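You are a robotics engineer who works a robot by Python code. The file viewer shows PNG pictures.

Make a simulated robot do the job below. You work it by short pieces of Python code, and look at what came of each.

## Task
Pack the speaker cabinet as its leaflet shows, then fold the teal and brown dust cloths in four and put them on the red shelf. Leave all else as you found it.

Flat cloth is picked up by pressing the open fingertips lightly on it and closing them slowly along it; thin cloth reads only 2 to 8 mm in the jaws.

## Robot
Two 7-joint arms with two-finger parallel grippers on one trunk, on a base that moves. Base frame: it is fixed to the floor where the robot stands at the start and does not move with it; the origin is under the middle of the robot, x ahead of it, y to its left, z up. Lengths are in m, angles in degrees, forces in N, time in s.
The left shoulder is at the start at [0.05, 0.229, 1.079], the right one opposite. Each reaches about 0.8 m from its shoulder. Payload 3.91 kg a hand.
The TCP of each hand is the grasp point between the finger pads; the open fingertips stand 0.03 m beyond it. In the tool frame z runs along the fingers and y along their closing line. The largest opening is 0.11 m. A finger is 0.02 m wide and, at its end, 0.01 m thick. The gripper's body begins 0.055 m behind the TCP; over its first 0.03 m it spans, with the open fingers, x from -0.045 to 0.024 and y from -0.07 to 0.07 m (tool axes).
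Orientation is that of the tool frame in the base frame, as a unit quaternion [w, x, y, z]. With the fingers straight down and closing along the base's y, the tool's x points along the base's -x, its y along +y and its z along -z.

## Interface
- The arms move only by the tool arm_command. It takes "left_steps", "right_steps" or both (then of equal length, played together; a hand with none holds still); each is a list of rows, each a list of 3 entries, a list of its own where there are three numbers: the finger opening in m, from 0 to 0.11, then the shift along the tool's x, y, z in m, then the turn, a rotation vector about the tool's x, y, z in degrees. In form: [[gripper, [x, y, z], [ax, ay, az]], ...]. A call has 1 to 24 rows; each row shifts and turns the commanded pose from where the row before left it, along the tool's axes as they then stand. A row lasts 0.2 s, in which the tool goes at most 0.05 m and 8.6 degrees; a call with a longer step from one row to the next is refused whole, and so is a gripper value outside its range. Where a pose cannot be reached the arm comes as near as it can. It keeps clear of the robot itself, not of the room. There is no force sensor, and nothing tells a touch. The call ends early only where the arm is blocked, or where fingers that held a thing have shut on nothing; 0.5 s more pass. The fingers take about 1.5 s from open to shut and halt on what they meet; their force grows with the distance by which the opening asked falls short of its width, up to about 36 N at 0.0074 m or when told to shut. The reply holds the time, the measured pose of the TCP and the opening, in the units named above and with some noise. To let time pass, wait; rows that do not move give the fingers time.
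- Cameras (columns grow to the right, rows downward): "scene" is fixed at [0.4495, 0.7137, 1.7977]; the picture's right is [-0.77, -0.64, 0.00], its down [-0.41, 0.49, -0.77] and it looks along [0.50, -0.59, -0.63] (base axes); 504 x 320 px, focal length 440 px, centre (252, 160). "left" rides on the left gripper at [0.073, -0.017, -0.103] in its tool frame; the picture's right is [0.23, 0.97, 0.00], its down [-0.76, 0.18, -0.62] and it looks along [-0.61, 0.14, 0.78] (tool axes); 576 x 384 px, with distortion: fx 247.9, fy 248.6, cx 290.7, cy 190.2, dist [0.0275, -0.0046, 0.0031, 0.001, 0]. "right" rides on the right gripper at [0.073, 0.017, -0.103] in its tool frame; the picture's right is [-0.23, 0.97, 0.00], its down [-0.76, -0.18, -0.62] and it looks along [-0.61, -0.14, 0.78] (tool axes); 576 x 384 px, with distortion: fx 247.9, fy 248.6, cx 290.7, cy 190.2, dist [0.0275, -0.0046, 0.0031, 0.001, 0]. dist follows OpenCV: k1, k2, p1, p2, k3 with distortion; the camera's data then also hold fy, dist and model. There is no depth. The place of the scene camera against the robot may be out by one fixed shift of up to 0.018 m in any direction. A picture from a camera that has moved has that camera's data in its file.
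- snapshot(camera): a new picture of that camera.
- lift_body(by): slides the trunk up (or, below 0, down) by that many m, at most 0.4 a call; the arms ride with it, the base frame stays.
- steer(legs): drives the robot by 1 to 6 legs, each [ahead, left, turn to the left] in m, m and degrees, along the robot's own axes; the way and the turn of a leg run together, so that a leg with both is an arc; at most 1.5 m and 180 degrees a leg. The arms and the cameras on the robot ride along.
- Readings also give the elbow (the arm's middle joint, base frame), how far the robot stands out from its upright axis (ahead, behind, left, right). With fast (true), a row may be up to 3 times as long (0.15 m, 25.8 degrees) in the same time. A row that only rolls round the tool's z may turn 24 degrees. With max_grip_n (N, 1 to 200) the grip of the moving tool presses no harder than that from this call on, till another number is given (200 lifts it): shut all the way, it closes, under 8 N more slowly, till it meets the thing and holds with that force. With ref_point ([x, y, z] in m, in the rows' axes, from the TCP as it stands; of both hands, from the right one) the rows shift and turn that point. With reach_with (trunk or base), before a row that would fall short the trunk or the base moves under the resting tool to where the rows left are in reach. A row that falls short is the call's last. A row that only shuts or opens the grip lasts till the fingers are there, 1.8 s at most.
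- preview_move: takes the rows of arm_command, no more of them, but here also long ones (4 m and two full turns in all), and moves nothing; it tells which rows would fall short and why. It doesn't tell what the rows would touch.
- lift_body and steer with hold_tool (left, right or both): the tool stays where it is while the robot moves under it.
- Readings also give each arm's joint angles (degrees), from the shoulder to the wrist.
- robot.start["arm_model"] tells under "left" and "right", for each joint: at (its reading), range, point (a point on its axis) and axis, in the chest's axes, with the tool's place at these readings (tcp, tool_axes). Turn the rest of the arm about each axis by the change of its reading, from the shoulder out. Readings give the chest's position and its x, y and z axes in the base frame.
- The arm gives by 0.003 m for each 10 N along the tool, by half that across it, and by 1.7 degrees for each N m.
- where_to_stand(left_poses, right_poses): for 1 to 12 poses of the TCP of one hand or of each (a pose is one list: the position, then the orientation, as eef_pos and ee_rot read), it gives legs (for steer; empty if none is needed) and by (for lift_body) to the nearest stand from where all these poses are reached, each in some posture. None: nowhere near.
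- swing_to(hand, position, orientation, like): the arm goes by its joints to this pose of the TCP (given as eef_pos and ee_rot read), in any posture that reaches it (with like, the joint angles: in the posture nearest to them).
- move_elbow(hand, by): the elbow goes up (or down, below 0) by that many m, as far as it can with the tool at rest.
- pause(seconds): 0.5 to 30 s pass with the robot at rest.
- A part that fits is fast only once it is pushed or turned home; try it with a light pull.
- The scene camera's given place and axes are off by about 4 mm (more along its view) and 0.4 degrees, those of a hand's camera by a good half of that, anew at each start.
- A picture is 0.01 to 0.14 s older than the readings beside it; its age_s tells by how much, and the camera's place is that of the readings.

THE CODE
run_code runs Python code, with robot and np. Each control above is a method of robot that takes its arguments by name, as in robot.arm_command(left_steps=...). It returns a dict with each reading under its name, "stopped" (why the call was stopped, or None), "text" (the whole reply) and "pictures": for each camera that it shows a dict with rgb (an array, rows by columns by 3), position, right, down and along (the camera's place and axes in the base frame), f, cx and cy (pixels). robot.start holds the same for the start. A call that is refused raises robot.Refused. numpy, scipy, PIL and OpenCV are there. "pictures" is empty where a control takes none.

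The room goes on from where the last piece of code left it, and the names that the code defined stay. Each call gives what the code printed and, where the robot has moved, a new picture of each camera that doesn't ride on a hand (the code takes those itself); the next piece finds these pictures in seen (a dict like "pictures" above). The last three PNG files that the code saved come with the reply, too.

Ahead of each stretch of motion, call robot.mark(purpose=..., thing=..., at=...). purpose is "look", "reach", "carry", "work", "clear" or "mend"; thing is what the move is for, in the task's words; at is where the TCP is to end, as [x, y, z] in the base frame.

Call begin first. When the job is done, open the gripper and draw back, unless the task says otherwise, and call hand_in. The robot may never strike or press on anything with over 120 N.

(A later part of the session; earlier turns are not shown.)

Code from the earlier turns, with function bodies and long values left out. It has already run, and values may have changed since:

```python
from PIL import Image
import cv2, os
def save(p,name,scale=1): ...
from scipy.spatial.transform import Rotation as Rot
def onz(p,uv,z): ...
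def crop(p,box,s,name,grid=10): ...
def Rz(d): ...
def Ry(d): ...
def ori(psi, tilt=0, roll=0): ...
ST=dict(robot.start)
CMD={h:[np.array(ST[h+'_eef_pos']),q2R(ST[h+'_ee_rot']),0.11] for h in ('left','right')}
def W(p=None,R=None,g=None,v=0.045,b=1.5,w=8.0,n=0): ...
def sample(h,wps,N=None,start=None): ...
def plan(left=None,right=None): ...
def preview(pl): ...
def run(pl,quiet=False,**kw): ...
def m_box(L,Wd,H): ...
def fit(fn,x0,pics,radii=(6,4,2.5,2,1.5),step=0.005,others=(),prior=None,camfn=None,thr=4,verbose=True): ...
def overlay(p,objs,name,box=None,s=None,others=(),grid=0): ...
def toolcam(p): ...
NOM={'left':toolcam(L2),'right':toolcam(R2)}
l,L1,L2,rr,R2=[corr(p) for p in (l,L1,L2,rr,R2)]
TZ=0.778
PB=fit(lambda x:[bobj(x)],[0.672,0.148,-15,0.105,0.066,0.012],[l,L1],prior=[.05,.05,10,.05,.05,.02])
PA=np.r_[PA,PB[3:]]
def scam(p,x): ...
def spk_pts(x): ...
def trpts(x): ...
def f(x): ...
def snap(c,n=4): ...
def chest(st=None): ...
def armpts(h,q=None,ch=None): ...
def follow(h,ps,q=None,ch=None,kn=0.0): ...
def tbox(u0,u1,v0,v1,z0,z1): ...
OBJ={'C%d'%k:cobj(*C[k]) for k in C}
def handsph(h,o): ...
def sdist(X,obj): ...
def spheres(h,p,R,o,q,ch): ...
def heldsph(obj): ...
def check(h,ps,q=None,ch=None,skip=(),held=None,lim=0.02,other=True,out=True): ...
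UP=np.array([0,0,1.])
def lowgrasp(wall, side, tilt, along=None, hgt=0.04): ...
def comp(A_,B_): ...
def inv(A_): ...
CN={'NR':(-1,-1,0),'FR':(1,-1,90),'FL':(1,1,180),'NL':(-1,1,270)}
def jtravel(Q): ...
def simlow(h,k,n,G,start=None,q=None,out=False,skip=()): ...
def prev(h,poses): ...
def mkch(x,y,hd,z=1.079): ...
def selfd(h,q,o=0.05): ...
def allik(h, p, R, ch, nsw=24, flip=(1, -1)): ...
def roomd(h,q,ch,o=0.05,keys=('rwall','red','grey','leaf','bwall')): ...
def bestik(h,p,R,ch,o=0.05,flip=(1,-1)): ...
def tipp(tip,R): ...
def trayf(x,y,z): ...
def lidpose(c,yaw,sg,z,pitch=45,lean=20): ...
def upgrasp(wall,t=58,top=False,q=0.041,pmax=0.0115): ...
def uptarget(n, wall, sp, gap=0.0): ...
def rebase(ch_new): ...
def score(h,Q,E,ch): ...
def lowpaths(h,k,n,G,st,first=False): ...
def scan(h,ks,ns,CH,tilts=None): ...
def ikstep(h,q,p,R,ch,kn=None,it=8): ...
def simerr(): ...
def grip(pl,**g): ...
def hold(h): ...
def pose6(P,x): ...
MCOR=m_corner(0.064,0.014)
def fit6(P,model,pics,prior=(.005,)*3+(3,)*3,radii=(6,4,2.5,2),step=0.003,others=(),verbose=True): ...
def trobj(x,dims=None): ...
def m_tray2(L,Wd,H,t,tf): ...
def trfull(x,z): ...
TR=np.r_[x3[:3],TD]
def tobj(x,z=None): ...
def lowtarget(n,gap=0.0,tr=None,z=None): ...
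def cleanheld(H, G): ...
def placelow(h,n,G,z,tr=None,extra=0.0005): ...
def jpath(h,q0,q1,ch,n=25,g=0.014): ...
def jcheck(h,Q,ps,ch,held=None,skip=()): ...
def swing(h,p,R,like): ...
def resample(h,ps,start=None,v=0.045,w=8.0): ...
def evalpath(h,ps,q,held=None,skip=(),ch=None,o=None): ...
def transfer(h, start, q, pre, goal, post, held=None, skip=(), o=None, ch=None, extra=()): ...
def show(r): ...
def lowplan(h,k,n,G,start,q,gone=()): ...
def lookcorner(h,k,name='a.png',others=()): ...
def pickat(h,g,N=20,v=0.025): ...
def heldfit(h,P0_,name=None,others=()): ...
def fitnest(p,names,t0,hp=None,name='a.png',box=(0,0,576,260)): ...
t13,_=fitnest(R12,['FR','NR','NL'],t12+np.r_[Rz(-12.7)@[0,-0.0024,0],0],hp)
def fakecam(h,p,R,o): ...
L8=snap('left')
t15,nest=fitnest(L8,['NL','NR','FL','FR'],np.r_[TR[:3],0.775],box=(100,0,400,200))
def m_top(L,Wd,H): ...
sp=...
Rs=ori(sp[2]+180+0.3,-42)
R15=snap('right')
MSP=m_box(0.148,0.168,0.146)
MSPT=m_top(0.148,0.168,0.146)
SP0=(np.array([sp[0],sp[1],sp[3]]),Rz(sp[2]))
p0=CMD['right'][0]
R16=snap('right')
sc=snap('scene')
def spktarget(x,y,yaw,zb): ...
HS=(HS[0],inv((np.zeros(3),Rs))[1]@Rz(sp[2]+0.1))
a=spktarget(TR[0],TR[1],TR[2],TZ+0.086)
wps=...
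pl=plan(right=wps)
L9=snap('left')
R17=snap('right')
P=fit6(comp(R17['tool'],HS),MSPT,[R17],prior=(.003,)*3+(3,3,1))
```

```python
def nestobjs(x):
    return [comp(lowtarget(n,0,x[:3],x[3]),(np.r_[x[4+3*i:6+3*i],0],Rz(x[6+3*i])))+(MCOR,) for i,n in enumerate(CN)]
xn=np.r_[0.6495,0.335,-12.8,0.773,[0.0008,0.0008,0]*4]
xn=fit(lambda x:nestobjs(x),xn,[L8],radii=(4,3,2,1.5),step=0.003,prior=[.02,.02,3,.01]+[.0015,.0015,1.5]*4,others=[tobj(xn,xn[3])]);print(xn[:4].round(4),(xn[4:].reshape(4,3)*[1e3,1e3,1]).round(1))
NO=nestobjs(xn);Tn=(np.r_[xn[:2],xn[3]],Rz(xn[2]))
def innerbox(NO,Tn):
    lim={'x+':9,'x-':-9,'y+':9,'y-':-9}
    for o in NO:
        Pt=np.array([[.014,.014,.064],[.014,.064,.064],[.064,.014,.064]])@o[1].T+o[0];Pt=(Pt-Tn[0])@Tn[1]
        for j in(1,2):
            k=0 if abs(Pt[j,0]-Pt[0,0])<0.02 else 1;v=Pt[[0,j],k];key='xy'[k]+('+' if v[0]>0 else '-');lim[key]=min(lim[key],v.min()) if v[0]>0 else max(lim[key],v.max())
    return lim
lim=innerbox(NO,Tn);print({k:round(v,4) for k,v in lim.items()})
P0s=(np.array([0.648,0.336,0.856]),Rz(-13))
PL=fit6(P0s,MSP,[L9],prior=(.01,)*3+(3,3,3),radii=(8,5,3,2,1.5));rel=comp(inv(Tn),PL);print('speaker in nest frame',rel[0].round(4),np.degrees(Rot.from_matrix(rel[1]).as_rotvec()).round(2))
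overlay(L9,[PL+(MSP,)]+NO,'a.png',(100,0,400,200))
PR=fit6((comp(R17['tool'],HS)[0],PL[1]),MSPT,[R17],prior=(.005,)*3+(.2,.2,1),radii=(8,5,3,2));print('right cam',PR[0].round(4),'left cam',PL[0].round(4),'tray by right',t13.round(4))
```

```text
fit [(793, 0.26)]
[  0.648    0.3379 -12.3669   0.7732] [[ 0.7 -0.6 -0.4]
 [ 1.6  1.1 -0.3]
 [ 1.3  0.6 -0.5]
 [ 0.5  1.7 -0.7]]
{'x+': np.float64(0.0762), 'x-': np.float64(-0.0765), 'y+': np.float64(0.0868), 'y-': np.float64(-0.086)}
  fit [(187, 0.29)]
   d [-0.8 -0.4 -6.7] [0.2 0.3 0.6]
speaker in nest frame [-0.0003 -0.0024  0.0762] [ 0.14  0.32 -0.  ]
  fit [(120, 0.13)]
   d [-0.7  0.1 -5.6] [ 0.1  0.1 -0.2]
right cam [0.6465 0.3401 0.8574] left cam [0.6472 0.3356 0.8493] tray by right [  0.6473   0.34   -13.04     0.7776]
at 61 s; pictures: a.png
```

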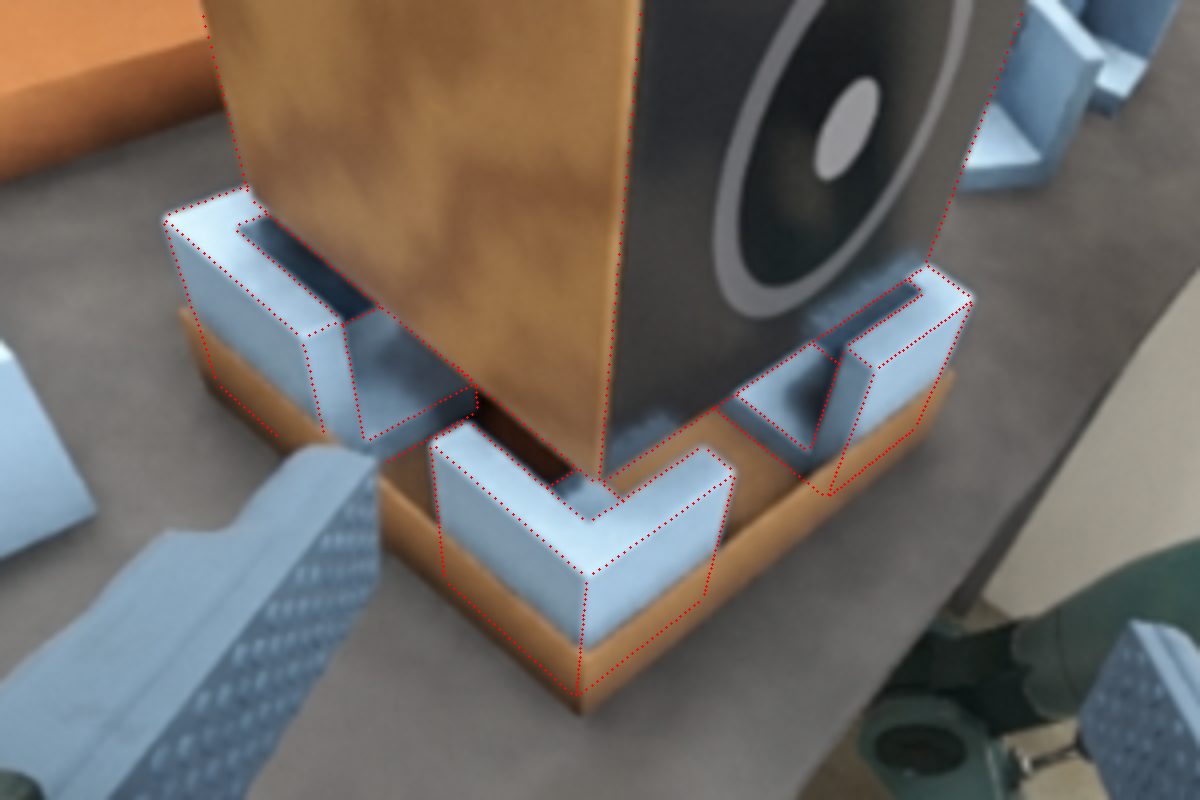

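```python
p0=CMD['right'][0]+Rz(-12.7)@[0.0007,0.0019,0]
run(plan(right=[W(p0+[0,0,-0.003],n=1,b=0),W(p0+[0,0,-0.017],v=0.008)]))
L10=snap('left',2)
PL2=fit6((PL[0]+[0.001,0.0017,-0.017],PL[1]),MSP,[L10],prior=(.005,)*3+(2,2,2),radii=(4,3,2,1.5),others=NO);rel=comp(inv(Tn),PL2);print(rel[0].round(4),np.degrees(Rot.from_matrix(rel[1]).as_rotvec()).round(2))
overlay(L10,[PL2+(MSP,)]+NO,'a.png',(100,0,400,200))
```

```text
right p [0.6343 0.3441 1.0253] err mm [-0.7  0.2  0.5] deg [ 0.  -0.1 -0.1] open 0.0658 q [127.3, -0.9, -106.5, 102.2, -87.1, 96.4, 131.6] elb [0.6121, 0.106, 1.2629]
  t 61.9 base [0.2549, 0.1743, 23.4] chest [0.2552, 0.1749, 1.0798] out [0.46, 0.3, 0.6, 0.3]
  fit [(118, 0.25)]
   d [1.6 2.3 2. ] [ 1.8 -1.2  1.3]
[0.0014 0.002  0.0612] [ 2.19 -0.49  1.28]
at 62 s; pictures: scene, a.png
```

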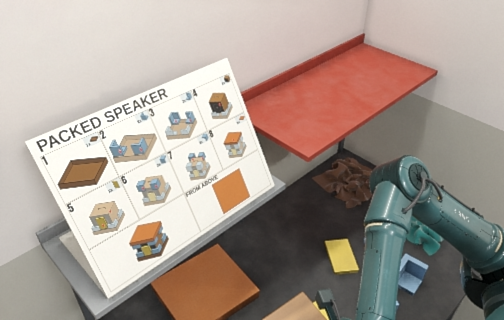

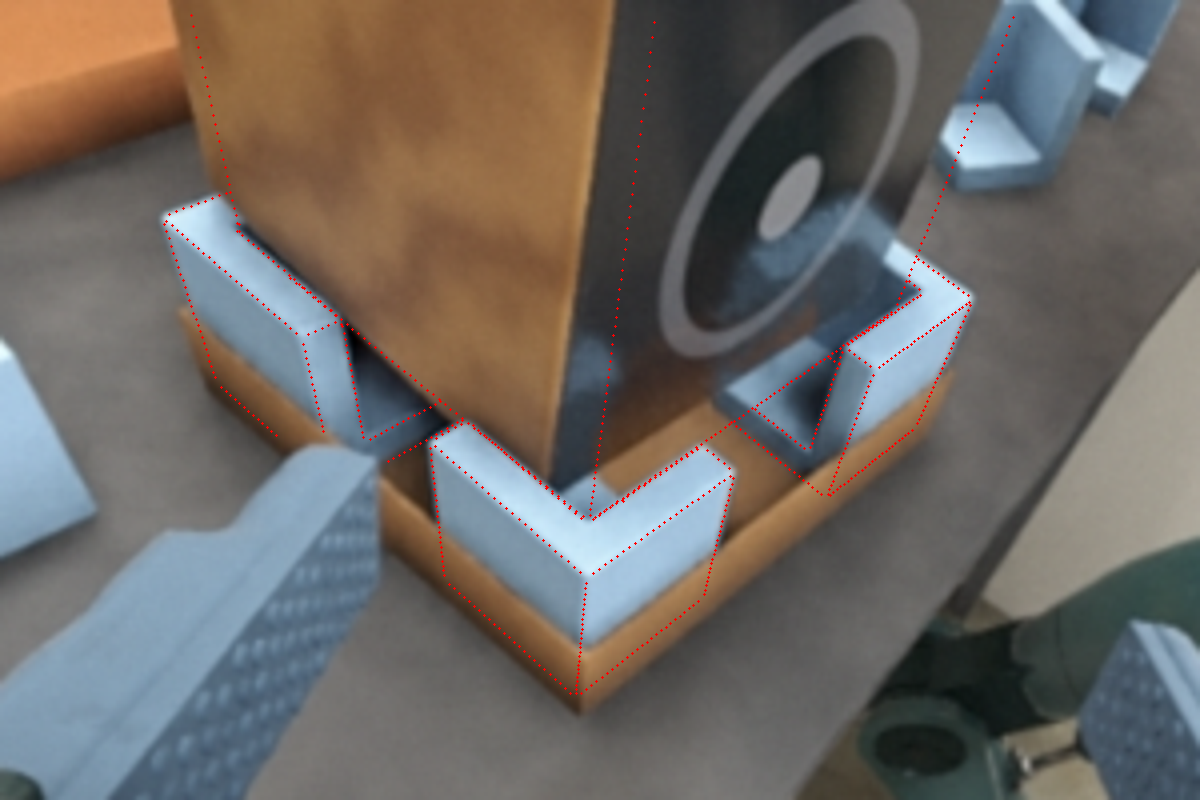

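```python
L10=snap('left',2);R18=snap('right',2)
piv=PL[0]+[0.001,0.0017,0.158-0.017];Rg=PL[1]@Ry(-6);g0=(piv-Rg@[0,0,0.158],Rg)
PL2=fit6(g0,MSP,[L10],prior=(.01,)*3+(3,3,3),radii=(8,6,4,3,2,1.5),others=NO);rel=comp(inv(Tn),PL2);print(rel[0].round(4),np.degrees(Rot.from_matrix(rel[1]).as_rotvec()).round(2))
print('handle',comp(rel,(np.array([0,0,.158]),np.eye(3)))[0].round(4),'back edge',comp(rel,(np.array([.074,0,0]),np.eye(3)))[0].round(4))
overlay(L10,[PL2+(MSP,)]+NO,'a.png',(100,0,400,200))
ims=[np.array(crop(p,(200,100,400,210),5,'t.png',0)) for p in(R15,R17,R18)];Image.fromarray(np.vstack(ims)).save('b.png');os.remove('t.png')
```

```text
fit [(184, 0.16)]
   d [0.4 0.6 2.9] [-0.   0.1 -0.3]
[0.0163 0.0005 0.0628] [ 0.11 -5.6  -0.34]
handle [8.000e-04 2.000e-04 2.201e-01] back edge [0.0899 0.     0.0701]
at 62 s; pictures: a.png, b.png
```

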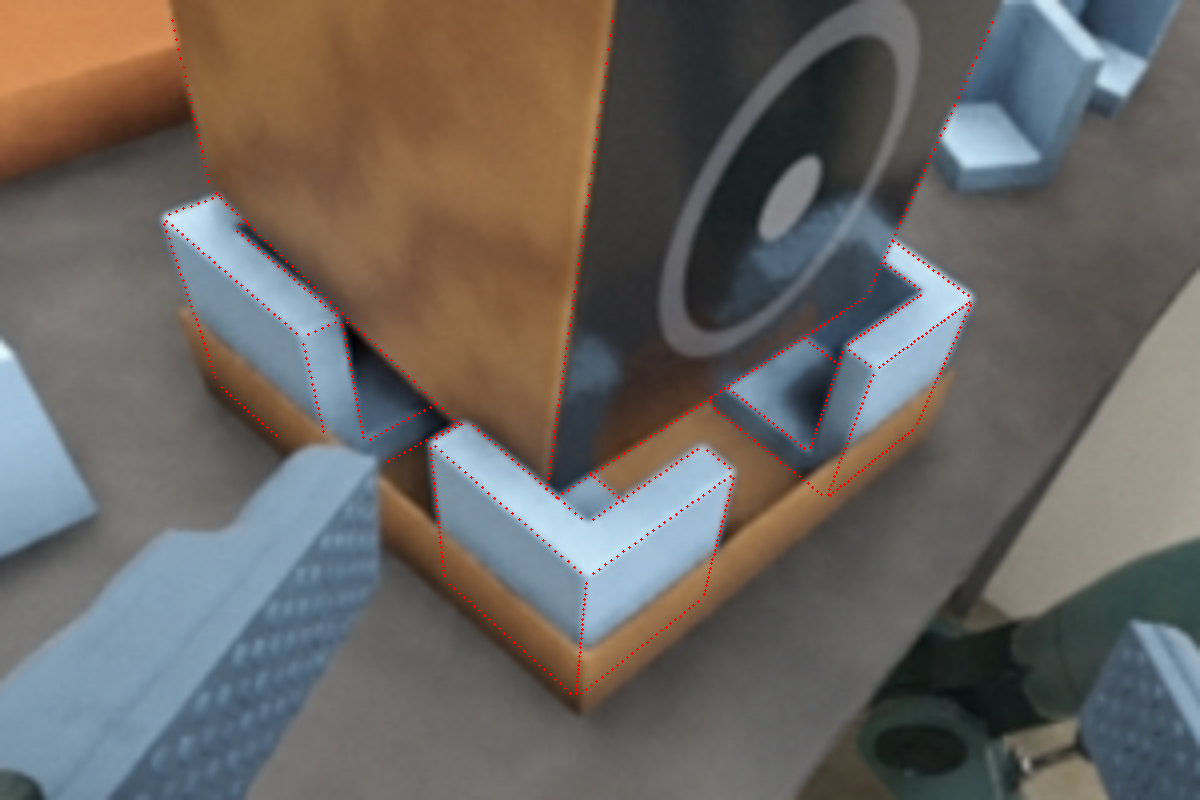

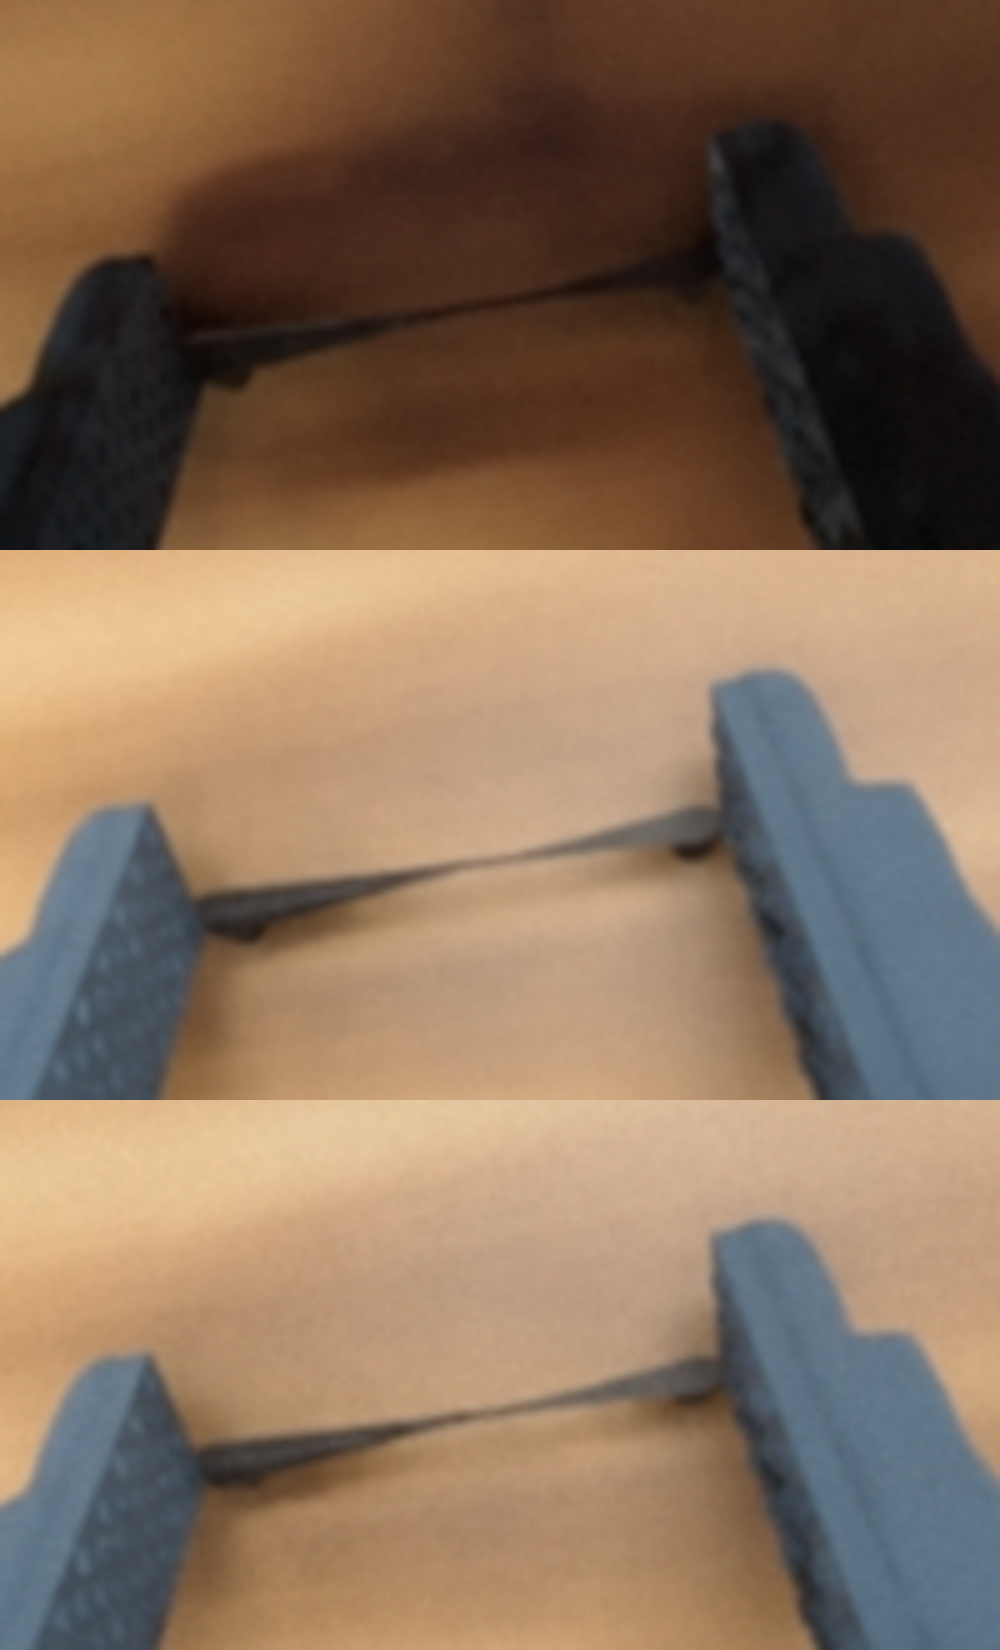

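```python
robot.mark(purpose='mend',thing='speaker cabinet',at=(CMD['right'][0]-0.042*UP).round(3).tolist())
pc=CMD['right'][0].copy();ex_=Rz(-12.7)@[1,0,0]
run(plan(right=[W(pc-0.017*ex_,v=0.0045)]))
L11=snap('left',1)
piv=Tn[0]+Tn[1]@[-0.016,0,0.219];Rg=PL[1]@Ry(-5);g0=(piv-Rg@[0,0,0.158],Rg)
PL3=fit6(g0,MSP,[L11],prior=(.01,)*3+(3,3,3),radii=(8,5,3,2),step=0.005,others=NO);rel=comp(inv(Tn),PL3);print(rel[0].round(4),np.degrees(Rot.from_matrix(rel[1]).as_rotvec()).round(2))
print('handle',comp(rel,(np.array([0,0,.158]),np.eye(3)))[0].round(4),'back edge',comp(rel,(np.array([.074,0,0]),np.eye(3)))[0].round(4))
overlay(L11,[PL3+(MSP,)]+NO,'a.png',(100,0,400,200))
```

```text
right p [0.6186 0.3474 1.0238] err mm [ 0.2 -0.2 -1. ] deg [-0.1  0.1 -0.1] open 0.0658 q [127.4, -2.7, -105.3, 102.4, -85.7, 97.3, 133.4] elb [0.6071, 0.1149, 1.2632]
  t 63.2 base [0.2549, 0.1743, 23.4] chest [0.2556, 0.175, 1.0797] out [0.45, 0.3, 0.6, 0.3]
  fit [(94, 0.22)]
   d [-10.5   0.7  -2.3] [-0.4  3.8 -0.5]
[-0.0135 -0.0012  0.0592] [-1.05 -1.09 -0.47]
handle [-0.0165  0.0017  0.2172] back edge [ 0.0605 -0.0018  0.0606]
at 63 s; pictures: scene, a.png
```

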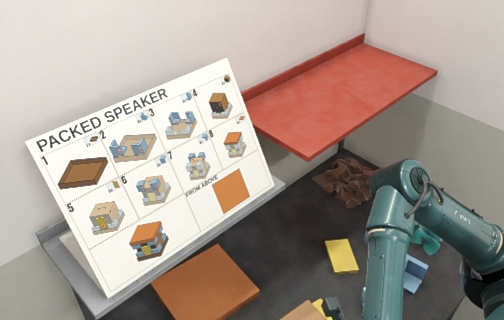

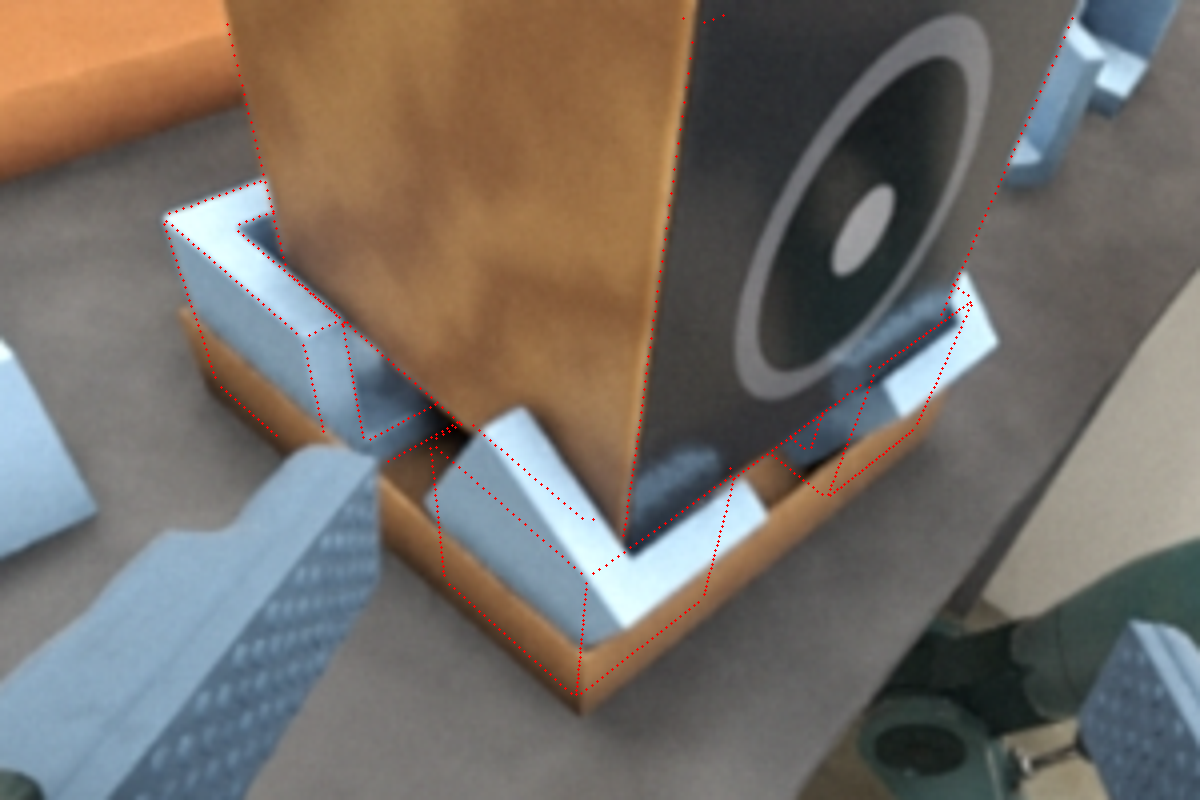

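```python
run(plan(right=[W(pc-0.001*ex_-0.001*UP,v=0.0041)]))
L12=snap('left',1);R19=snap('right',1)
piv=Tn[0]+Tn[1]@[0,0,0.216];Rg=PL[1];g0=(piv-Rg@[0,0,0.158],Rg)
PL4=fit6(g0,MSP,[L12],prior=(.01,)*3+(3,3,3),radii=(8,5,3,2),step=0.005,others=NO);rel=comp(inv(Tn),PL4);print(rel[0].round(4),np.degrees(Rot.from_matrix(rel[1]).as_rotvec()).round(2))
overlay(L12,[PL4+(MSP,)]+NO,'a.png',(100,0,400,200));crop(R19,(200,100,400,210),5,'b.png',0)
```

```text
right p [0.6337 0.3441 1.0222] err mm [-0.3  0.  -1.6] deg [-0.1  0.1 -0.1] open 0.0658 q [126.9, -1.1, -106.6, 102.2, -87.1, 96.4, 131.7] elb [0.612, 0.108, 1.261]
  t 64.5 base [0.2549, 0.1743, 23.4] chest [0.2556, 0.175, 1.0797] out [0.46, 0.3, 0.6, 0.3]
  fit [(102, 0.38)]
   d [0.9 1.7 1. ] [ 3.1  1.3 -0.5]
[-0.0003  0.0022  0.059 ] [ 2.86  2.24 -0.53]
at 65 s; pictures: scene, a.png, b.png
```

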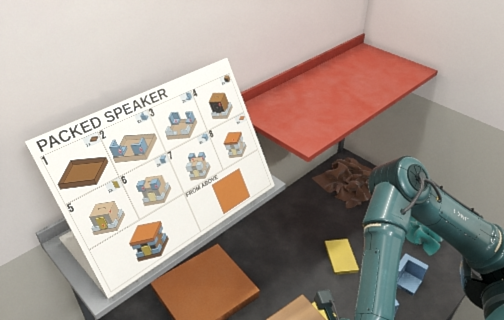

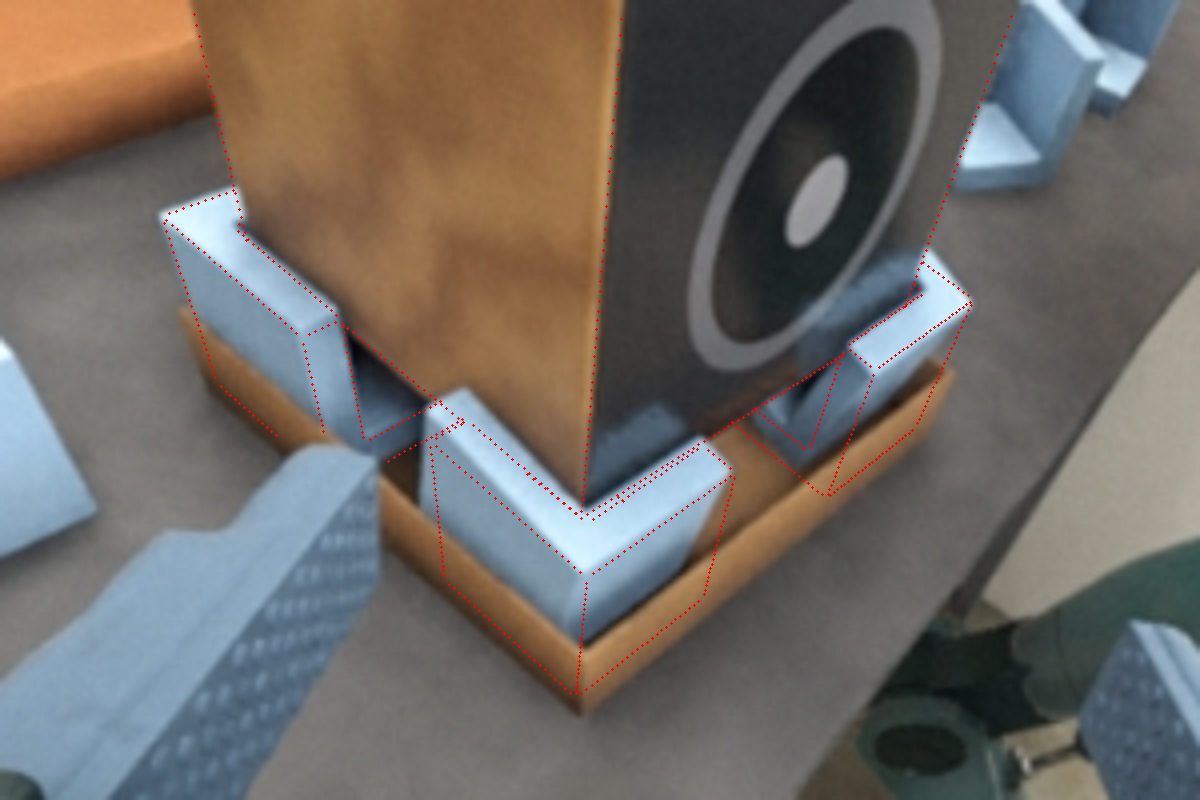

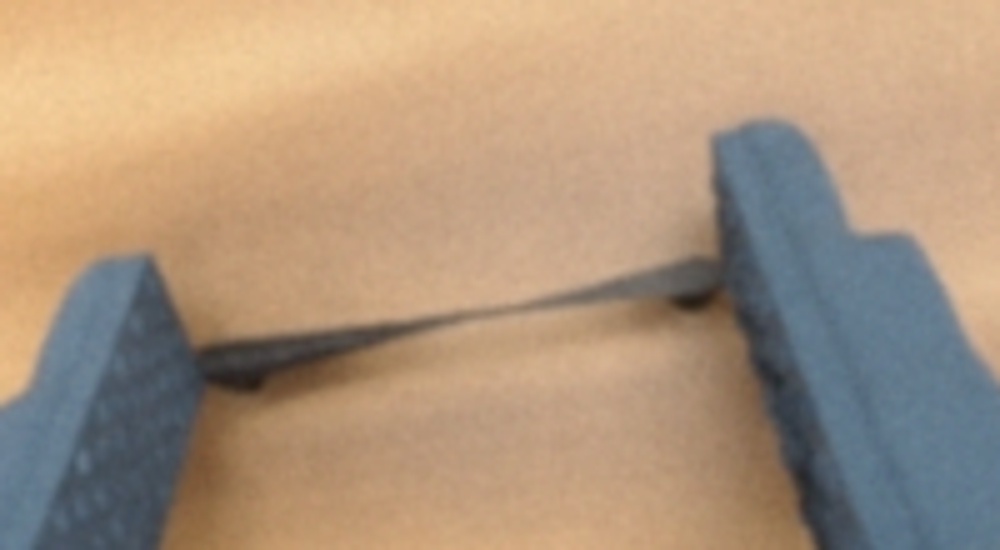

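```python
robot.mark(purpose='carry',thing='speaker cabinet',at=(pc-0.044*UP).round(3).tolist())
run(plan(right=[W(pc-0.0005*ex_-0.030*UP,v=0.005)]))
L13=snap('left',2)
overlay(L13,NO,'a.png',(100,0,400,200))
```

```text
right p [0.6343 0.3434 0.9938] err mm [-0.2 -0.6 -1. ] deg [-0.1  0.1 -0.1] open 0.0658 q [124.4, -2.1, -108.9, 103.6, -89.4, 94.6, 134.8] elb [0.6182, 0.1158, 1.249]
  t 66.5 base [0.2549, 0.1743, 23.4] chest [0.2556, 0.175, 1.0797] out [0.46, 0.3, 0.6, 0.3]
at 66 s; pictures: scene, a.png
```

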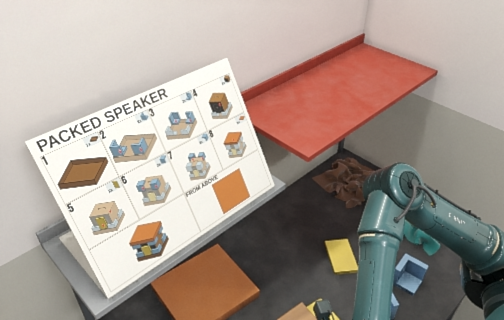

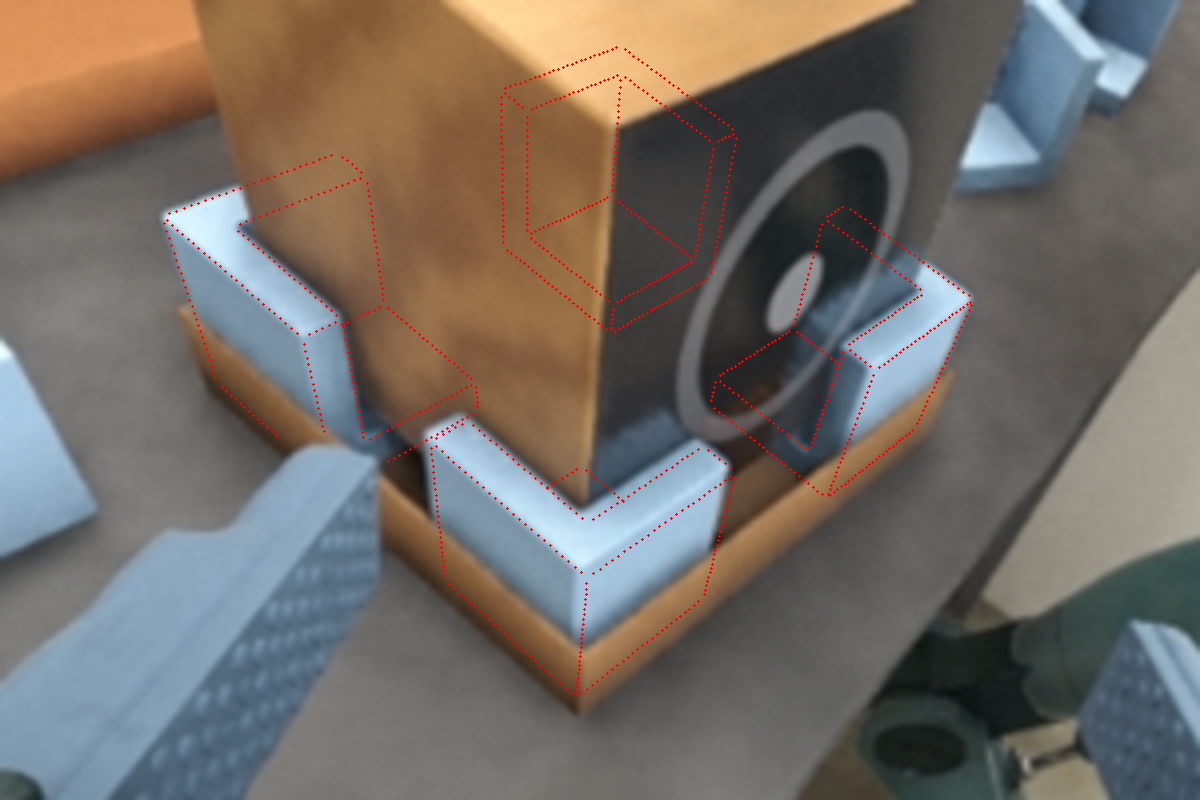

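```python
pl=plan(right=[W(pc-0.0005*ex_-0.0445*UP,v=0.005)]);pl['right']+=[pl['right'][-1]];run(grip(pl,right=0.09))
L14=snap('left');R20=snap('right')
PL5=fit6((Tn[0]+[0,0,0.017],Tn[1]),MSP,[L14],prior=(.01,)*3+(2,2,3),radii=(6,4,3,2),step=0.004,others=NO);rel=comp(inv(Tn),PL5);print(rel[0].round(4),np.degrees(Rot.from_matrix(rel[1]).as_rotvec()).round(2))
overlay(L14,[PL5+(MSP,)]+NO,'a.png',(100,0,400,200))
PR5=fit6((np.array([0.647,0.341,0.778+0.017]),Rz(-12.7)),MSPT,[R20],prior=(.005,)*3+(.2,.2,2),radii=(8,5,3,2));print(PR5[0].round(4));overlay(R20,[PR5+(MSPT,)],'b.png',(0,0,576,280),2)
```

```text
right p [0.6345 0.3437 0.9798] err mm [-0.  -0.3 -0.5] deg [-0.1 -0.2  0.3] open 0.0896 q [123.1, -2.7, -110.2, 104.2, -91.0, 93.6, 136.1] elb [0.6201, 0.1199, 1.243]
  t 67.9 base [0.2549, 0.1743, 23.4] chest [0.2551, 0.1748, 1.0798] out [0.47, 0.3, 0.6, 0.3]
  fit [(140, 0.21)]
   d [-0.6 -0.4  1.8] [ 0.1  0.8 -0.6]
[-0.0005 -0.0005  0.0188] [-0.11  0.8  -0.56]
  fit [(103, 0.13)]
   d [1.3 0.8 3.8] [ 0.1  0.1 -0.9]
[0.6483 0.3418 0.7988]
at 68 s; pictures: scene, a.png, b.png
```

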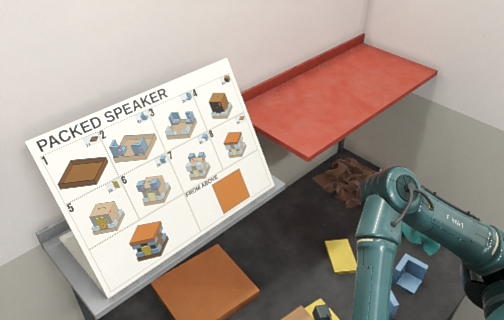

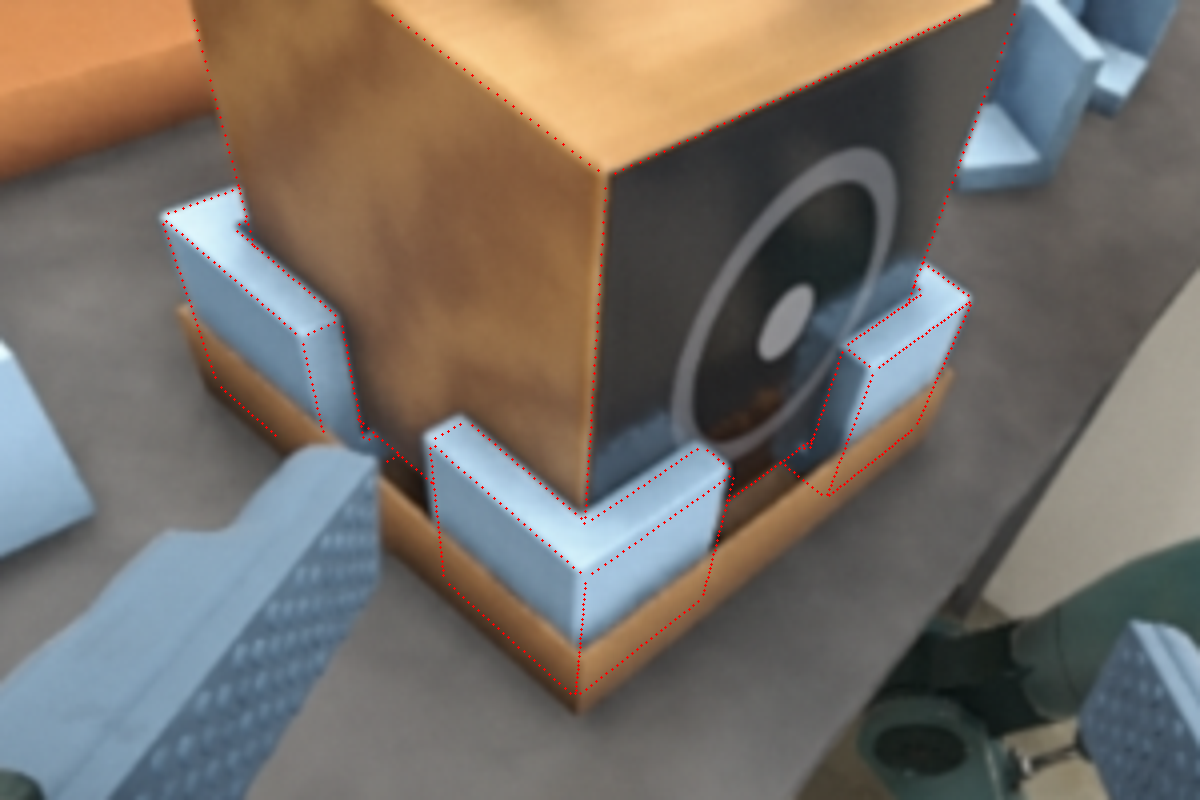

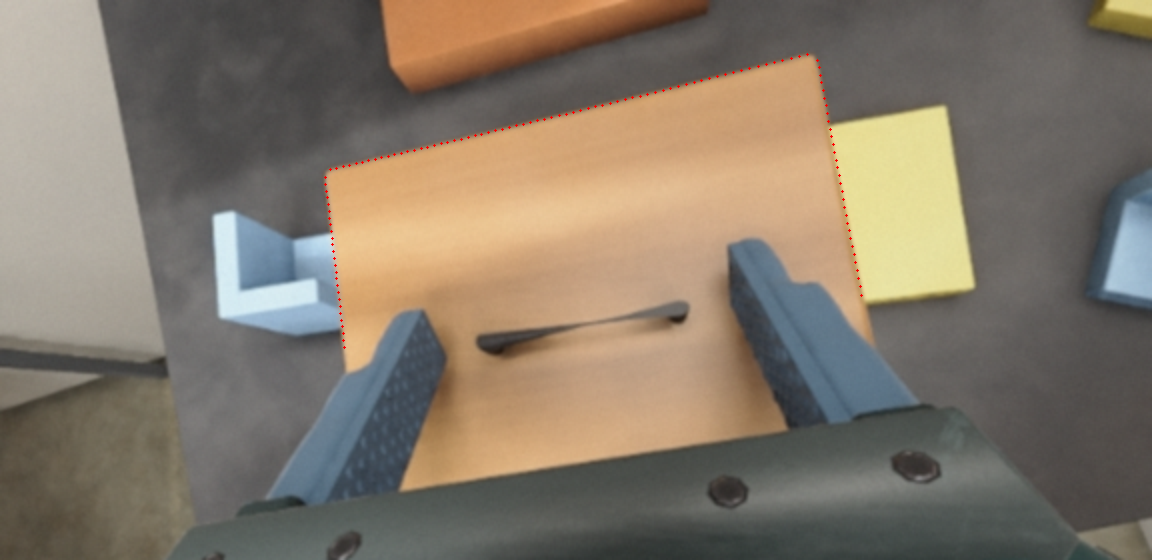

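```python
SPK=[0.648,0.340,-13.3,0.148,0.168,0.9425];th=SPK[2]
OBJ['spk']=(np.array([SPK[0],SPK[1],SPK[5]-0.146]),Rz(th),MSP)
OBJ['handle']=(np.array([SPK[0],SPK[1],SPK[5]]),Rz(th),m_box(0.006,0.066,0.015))
def spkf(x,y,z): return np.array([SPK[0],SPK[1],TZ])+Rz(th)@[x,y,z]
PADD=[0.108,0.0665,0.012];MPAD=m_box(*PADD)
def padgrasp(t,top,back=0.022):
    # pad frame: x from the (later) top end to the bottom end, z up; origin under the middle
    R=ori(0,t) if not top else ori(180,-t);return tipp([-0.054+back,0,0.002+0.01*np.sin(np.radians(t))],R)
def padframe(Pd,end): return np.array([Pd[0],Pd[1],TZ]),Rz(Pd[2]+(0 if end=='near' else 180))
def padtarget(slot,gap=0.003):
    sg=1 if slot=='far' else -1;R=Rz(th+(0 if sg>0 else 180))@Ry(90)
    return spkf(sg*(0.074+gap),0,0.003+0.054),R
print(padtarget('far')[1].round(2))
ch=chest()
for h in('right','left'):
  for top in(False,True):
    for t_ in(50,58):
        G=padgrasp(t_,top)
        print(h,'top' if top else 'und',t_,{nm+e:round(bestik(h,*comp(padframe(Pd,e),G),ch,0.085)[0]) for nm,Pd in(('A',PA),('B',PB)) for e in('near','far')},
              {sl:[round(bestik(h,comp(padtarget(sl),G)[0]+dz*UP,comp(padtarget(sl),G)[1],ch,0.07)[0]) for dz in(0,0.04)] for sl in('near','far')})
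  for psi in(0,180):
    print(h,'vertical',psi,{sl:[round(bestik(h,*tipp(spkf(sg*0.087,0,0.09+dz),ori(th+psi)),ch,0.07)[0]) for dz in(0,0.04,0.18)] for sl,sg in(('near',-1),('far',1))})
```

```text
[[ 0.    0.23  0.97]
 [-0.    0.97 -0.23]
 [-1.    0.    0.  ]]
right und 50 {'Anear': 11, 'Afar': 18, 'Bnear': 12, 'Bfar': 25} {'near': [7, 9], 'far': [11, -13]}
right und 58 {'Anear': 13, 'Afar': 10, 'Bnear': 5, 'Bfar': 23} {'near': [12, 13], 'far': [3, -13]}
right top 50 {'Anear': 11, 'Afar': 18, 'Bnear': 12, 'Bfar': 25} {'near': [7, 9], 'far': [11, -13]}
right top 58 {'Anear': 13, 'Afar': 10, 'Bnear': 5, 'Bfar': 23} {'near': [12, 13], 'far': [3, -13]}
right vertical 0 {'near': [30, 31, 28], 'far': [34, 31, 24]}
right vertical 180 {'near': [30, 31, 28], 'far': [34, 31, 24]}
left und 50 {'Anear': -99, 'Afar': -99, 'Bnear': 27, 'Bfar': -99} {'near': [-99, -99], 'far': [-99, -99]}
left und 58 {'Anear': 1, 'Afar': -99, 'Bnear': 26, 'Bfar': -99} {'near': [3, 3], 'far': [-99, -99]}
left top 50 {'Anear': -99, 'Afar': -99, 'Bnear': 27, 'Bfar': -99} {'near': [-99, -99], 'far': [-99, -99]}
left top 58 {'Anear': 1, 'Afar': -99, 'Bnear': 26, 'Bfar': -99} {'near': [3, 3], 'far': [-99, -99]}
left vertical 0 {'near': [28, 29, 30], 'far': [23, 23, 18]}
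left vertical 180 {'near': [28, 29, 30], 'far': [23, 23, 18]}
at 68 s; pictures: none, as the robot has not moved
```

```python
GB=padgrasp(50,True,0.018);gb=comp(padframe(PB,'near'),GB);st=CMD['right'];print(gb[0])
r1=transfer('right',st,ST['right_joint angles'],[W(st[0]+[0,-0.01,0.035],v=0.03),W(st[0]+[0,-0.15,0.04])],W(gb[0]+0.055*UP,gb[1],0.088),[]);print(show(r1))
check('right',r1['ps']+sample('right',[W(gb[0],v=0.025)],start=r1['ps'][-1]));print(preview({'right':r1['ps']+[(gb[0],gb[1],0.088)]}))
```

```text
[0.61795869 0.17007327 0.80694407]
({'ok': True, 'cost': 379, 'm': 5, 'c': {'NR': 0.021, 'FR': 0.017, 'spk': 0.009, 'handle': 0.024}, 'tr': 220, 'n': 8}, [104.0, 12.0, -124.0, 137.0, -116.0, 108.0, 167.0])
  right n 11 ikerr 0.0000 margin [37. 23. 16.  5. 41.  7.  1.] qend [  97.    8. -131.  132. -123.  105.  170.] {('spk', 'body'): (0.0087, 6), ('FR', 'finger'): (0.0146, 8), ('tray', 'finger'): (0.0067, 10), ('NR', 'body'): (-0.0061, 10), ('tray', 'body'): (0.0003, 10), ('padB', 'finger'): (0.0107, 10), ('NR', 'finger'): (0.009, 10), ('table', 'finger'): (0.0037, 10)}
every row is in reach
at 68 s; pictures: scene
```

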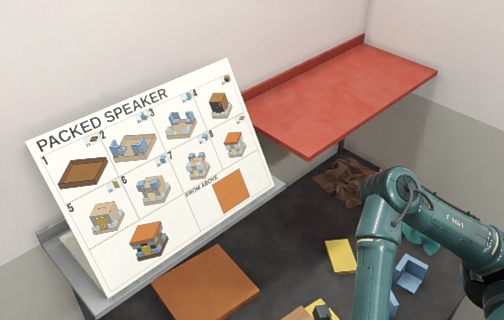

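```python
q=toolcam(L2)
for uv in[(88,200),(478,259),(24,267),(529,330),(37,213),(65,187),(8,248)]:
    print(uv,[onz(q,uv,z).round(4)[:2] for z in(-0.055,-0.058,-0.07)])
```

```text
(88, 200) [array([ 0.0236, -0.0538]), array([ 0.0269, -0.0512]), array([ 0.04  , -0.0411])]
(478, 259) [array([0.0251, 0.0498]), array([0.0283, 0.0453]), array([0.0409, 0.0275])]
(24, 267) [array([-0.0088, -0.0785]), array([-0.0033, -0.0743]), array([ 0.0185, -0.0575])]
(529, 330) [array([-0.0093,  0.0987]), array([-0.0038,  0.0909]), array([0.0181, 0.0599])]
(37, 213) [array([ 0.0165, -0.0666]), array([ 0.0202, -0.0632]), array([ 0.0352, -0.0496])]
(65, 187) [array([ 0.0267, -0.0577]), array([ 0.0298, -0.0549]), array([ 0.042 , -0.0437])]
(8, 248) [array([ 0.0001, -0.0791]), array([ 0.005 , -0.0748]), array([ 0.0244, -0.0578])]
at 68 s; pictures: none, as the robot has not moved
```

```python
def handsph(h,o):
    S=[];N=[]
    for sg in(1,-1):
        for z,th_ in((.025,.005),(.015,.005),(.005,.007),(-.01,.008),(-.025,.008),(-.04,.008),(-.058,.008),(-.07,.008)):
            for x in(-1,1): S.append([x*(0.0105-th_ if z>-.05 else .008),sg*(o/2+th_),z,th_]);N.append('finger')
    for x in(-.034,-.012,.013):
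        for y in(-.049,-.025,0,.025,.049):
            for z in(-.066,-.085): S.append([x,y,z,.011]);N.append('body')
    cy=NOM[h]['position'][1]
    S+=[[.08,cy*1.1,-.112,.021],[.05,cy*.7,-.12,.012],[0,0,-.105,.042],[0,0,-.135,.038],[0,0,-.19,.044]];N+=['cam','cam','flange','flange','wrist']
    return np.array(S),N
Rv=ori(th+180,0)
for t_ in(50,44):
    GB=padgrasp(t_,True,0.018);gb=comp(padframe(PB,'near'),GB)
    r1=transfer('right',st,ST['right_joint angles'],[W(st[0]+[0,-0.01,0.04],v=0.03),W(st[0]+[0,-0.17,0.04])],W(gb[0]+[0.0,-0.004,0.06],gb[1],0.083),[]);print(show(r1))
    ps=r1['ps']+sample('right',[W(gb[0],v=0.025)],start=r1['ps'][-1]);Q,E,_=check('right',ps)
    w2=[W(gb[0]+[0,-0.01,0.06],g=0.0665),W(spkf(-0.15,-0.12,0.2),Rv),W(spkf(-0.155,0,0.215)),W(spkf(-0.07,0,0.245),v=0.02),W(spkf(-0.07,0,0.31)),W(spkf(0.087,0,0.30)),W(spkf(0.087,0,0.12))]
    p2=sample('right',w2,start=ps[-1]);Q,E,_=check('right',p2,Q[-1]);print(Q[::4].round(0));print(preview({'right':ps+p2}))
```

```text
({'ok': True, 'cost': 415, 'm': 3, 'c': {'FR': 0.024, 'spk': 0.026, 'handle': 0.024}, 'tr': 225, 'n': 9}, [103.0, 13.0, -122.0, 138.0, -116.0, 110.0, 166.0])
  right n 12 ikerr 0.0000 margin [37. 23. 16.  3. 41.  5.  1.] qend [  97.    8. -131.  132. -123.  105.  170.] {('NR', 'body'): (0.0049, 11), ('FR', 'finger'): (0.017, 11), ('tray', 'finger'): (0.0092, 11), ('padB', 'finger'): (0.0082, 11), ('NR', 'finger'): (0.0091, 11), ('table', 'finger'): (0.0037, 11), ('tray', 'body'): (0.0075, 11)}
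  right n 24 ikerr 0.0000 margin [54. 26. 22.  4. 45.  5.  5.] qend [ 102.   19. -105.   85.  -78.   80.  100.] {('spk', 'body'): (0.0105, 23), ('spk', 'finger'): (0.0025, 23), ('grey', 'cam'): (0.0381, 21), ('spk', 'flange'): (0.0199, 23)}
[[ 100.   13. -125.  137. -119.  110.  167.]
 [ 112.   16.  -99.  137.  -85.   93.  156.]
 [ 109.    8.  -86.  116.  -70.   87.  145.]
 [ 109.    6.  -87.   99.  -70.   92.  131.]
 [ 116.   11.  -85.   88.  -65.  100.  118.]
 [ 113.   18.  -98.   79.  -69.   94.   97.]]
every row is in reach
({'ok': True, 'cost': 379, 'm': 5, 'c': {'FR': 0.024, 'spk': 0.019, 'handle': 0.024}, 'tr': 206, 'n': 10}, [112.0, 13.0, -126.0, 139.0, -111.0, 96.0, 165.0])
  right n 13 ikerr 0.0000 margin [36. 23. 18.  5. 41. 14.  6.] qend [  98.   13. -129.  133. -123.  101.  166.] {('spk', 'body'): (0.019, 7), ('FR', 'finger'): (0.0164, 12), ('tray', 'finger'): (0.0096, 12), ('padB', 'finger'): (0.0082, 12), ('NR', 'body'): (0.0053, 12), ('NR', 'finger'): (0.01, 12), ('table', 'finger'): (0.0037, 12), ('tray', 'body'): (0.0146, 12)}
  right n 24 ikerr 0.0000 margin [54. 26. 25.  4. 45. 10. 10.] qend [ 102.   19. -105.   85.  -78.   80.  100.] {('spk', 'body'): (0.0105, 23), ('spk', 'finger'): (0.0025, 23), ('grey', 'cam'): (0.0381, 21), ('spk', 'flange'): (0.0199, 23)}
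[[ 101.   18. -122.  138. -119.  105.  162.]
 [ 111.   18.  -96.  136.  -83.   91.  153.]
 [ 109.    6.  -86.  112.  -71.   88.  143.]
 [ 109.    7.  -86.   99.  -71.   93.  130.]
 [ 116.   11.  -85.   87.  -65.  100.  116.]
 [ 112.   18.  -98.   79.  -69.   93.   97.]]
every row is in reach
at 68 s; pictures: scene
```

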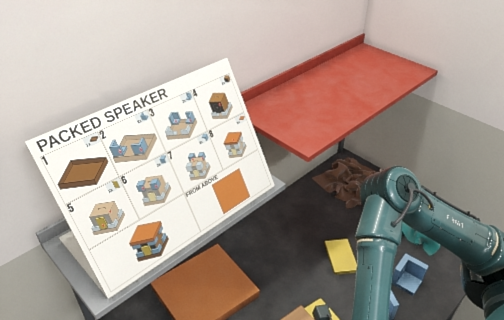

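```python
robot.mark(purpose='reach',thing='yellow pad for the back',at=gb[0].round(3).tolist())
run({'right':r1['ps']})
R21=snap('right')
def padobj_(x): return (np.array([x[0],x[1],x[3]]),Rz(x[2]),MPAD)
pb=fit(lambda x:[padobj_(x)],np.r_[PB[:3],TZ],[R21],radii=(10,8,6,4,2.5,2),step=0.003,prior=[1,1,100,.004]);print(pb.round(4),PB[:3])
pb2=fit(lambda x:[(np.array([x[0],x[1],x[3]]),Rz(x[2]),m_box(*x[4:]))],np.r_[pb,PADD],[R21],radii=(3,2),step=0.003,prior=[1,1,100,.001,.004,.004,.003]);print(pb2.round(4))
t16=fit(lambda x:[tobj(x,x[3])]+[lowtarget(n,0.001,x,x[3])+(MCOR,) for n in CN],np.r_[TR[:3],0.78],[R21],radii=(6,4,3,2),step=0.003,prior=[.01,.01,2,.005],others=[OBJ['spk']]);print(t16.round(4))
overlay(R21,[padobj_(pb),tobj(t16,t16[3])]+[lowtarget(n,0.001,t16,t16[3])+(MCOR,) for n in CN],'a.png',(0,0,576,280),2,others=[OBJ['spk']])
```

```text
right p [0.6197 0.1658 0.8685] err mm [-0.3  0.3 -0. ] deg [ 0.2 -0.   0.2] open 0.0826 q [111.9, 13.6, -125.9, 138.9, -111.6, 96.5, 164.7] elb [0.6792, 0.047, 1.1828]
  t 70.4 base [0.2549, 0.1743, 23.4] chest [0.2551, 0.1747, 1.0795] out [0.45, 0.3, 0.6, 0.36]
  fit [(148, 0.33)]
[  0.6764   0.1535 -16.9311   0.78  ] [  0.67448387   0.15322984 -16.59305292]
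  fit [(187, 0.21)]
[ 6.78000e-01  1.53400e-01 -1.67823e+01  7.80100e-01  1.09900e-01
  6.86000e-02  7.70000e-03]
  fit [(79, 0.31)]
[  0.6499   0.3405 -13.8733   0.7793]
at 70 s; pictures: scene, a.png
```

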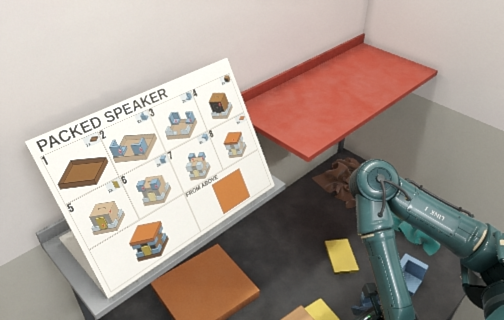

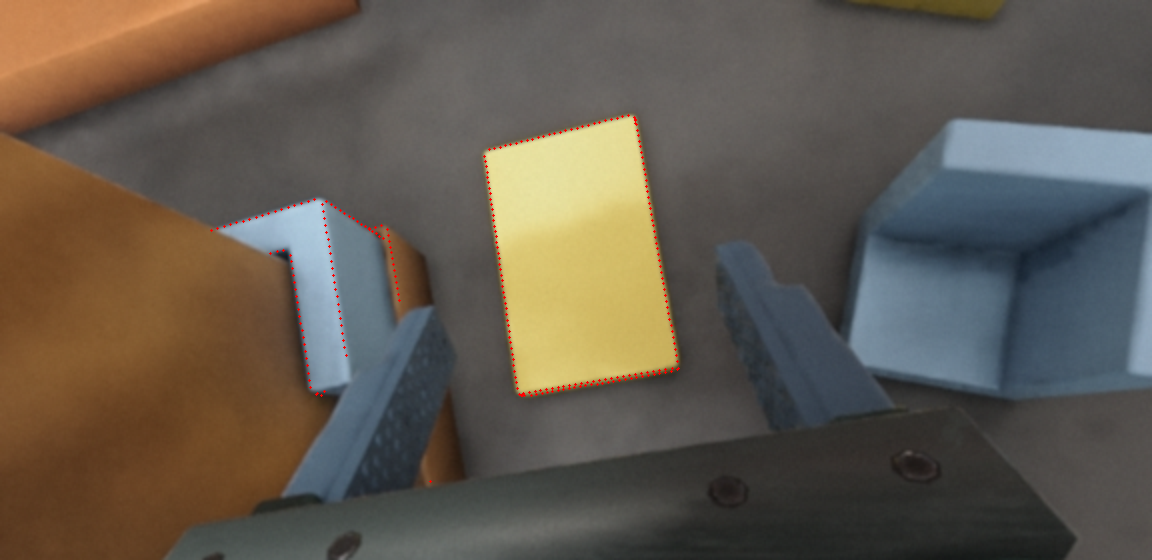

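```python
PBf=(np.array([pb[0],pb[1],0.7797]),Rz(pb[2]));gb=comp(PBf,GB)
pickat('right',gb,N=15,v=0.02)
R22=snap('right');P=fit6(PBf,MPAD,[R22],prior=(.003,)*3+(.3,.3,2));HP=comp(inv(R22['tool']),P);print(HP[0].round(4),inv(GB)[0].round(4));overlay(R22,[P+(MPAD,)],'a.png',(0,0,576,280),2)
```

```text
right p [0.6219 0.1697 0.8097] err mm [-0.1 -0.3 -0.5] deg [-0.1  0.1  0.3] open 0.0665 q [101.0, 11.2, -131.2, 133.0, -121.2, 97.4, 167.3] elb [0.689, 0.0638, 1.126]
  t 72.6 base [0.2549, 0.1743, 23.4] chest [0.2552, 0.1749, 1.0806] out [0.45, 0.3, 0.6, 0.34]
  fit [(120, 0.2)]
   d [ 2.1  0.  -1.5] [-0.   0.   0.4]
[ 0.0199 -0.0004  0.0634] [ 0.0197 -0.      0.0614]
at 73 s; pictures: scene, a.png
```

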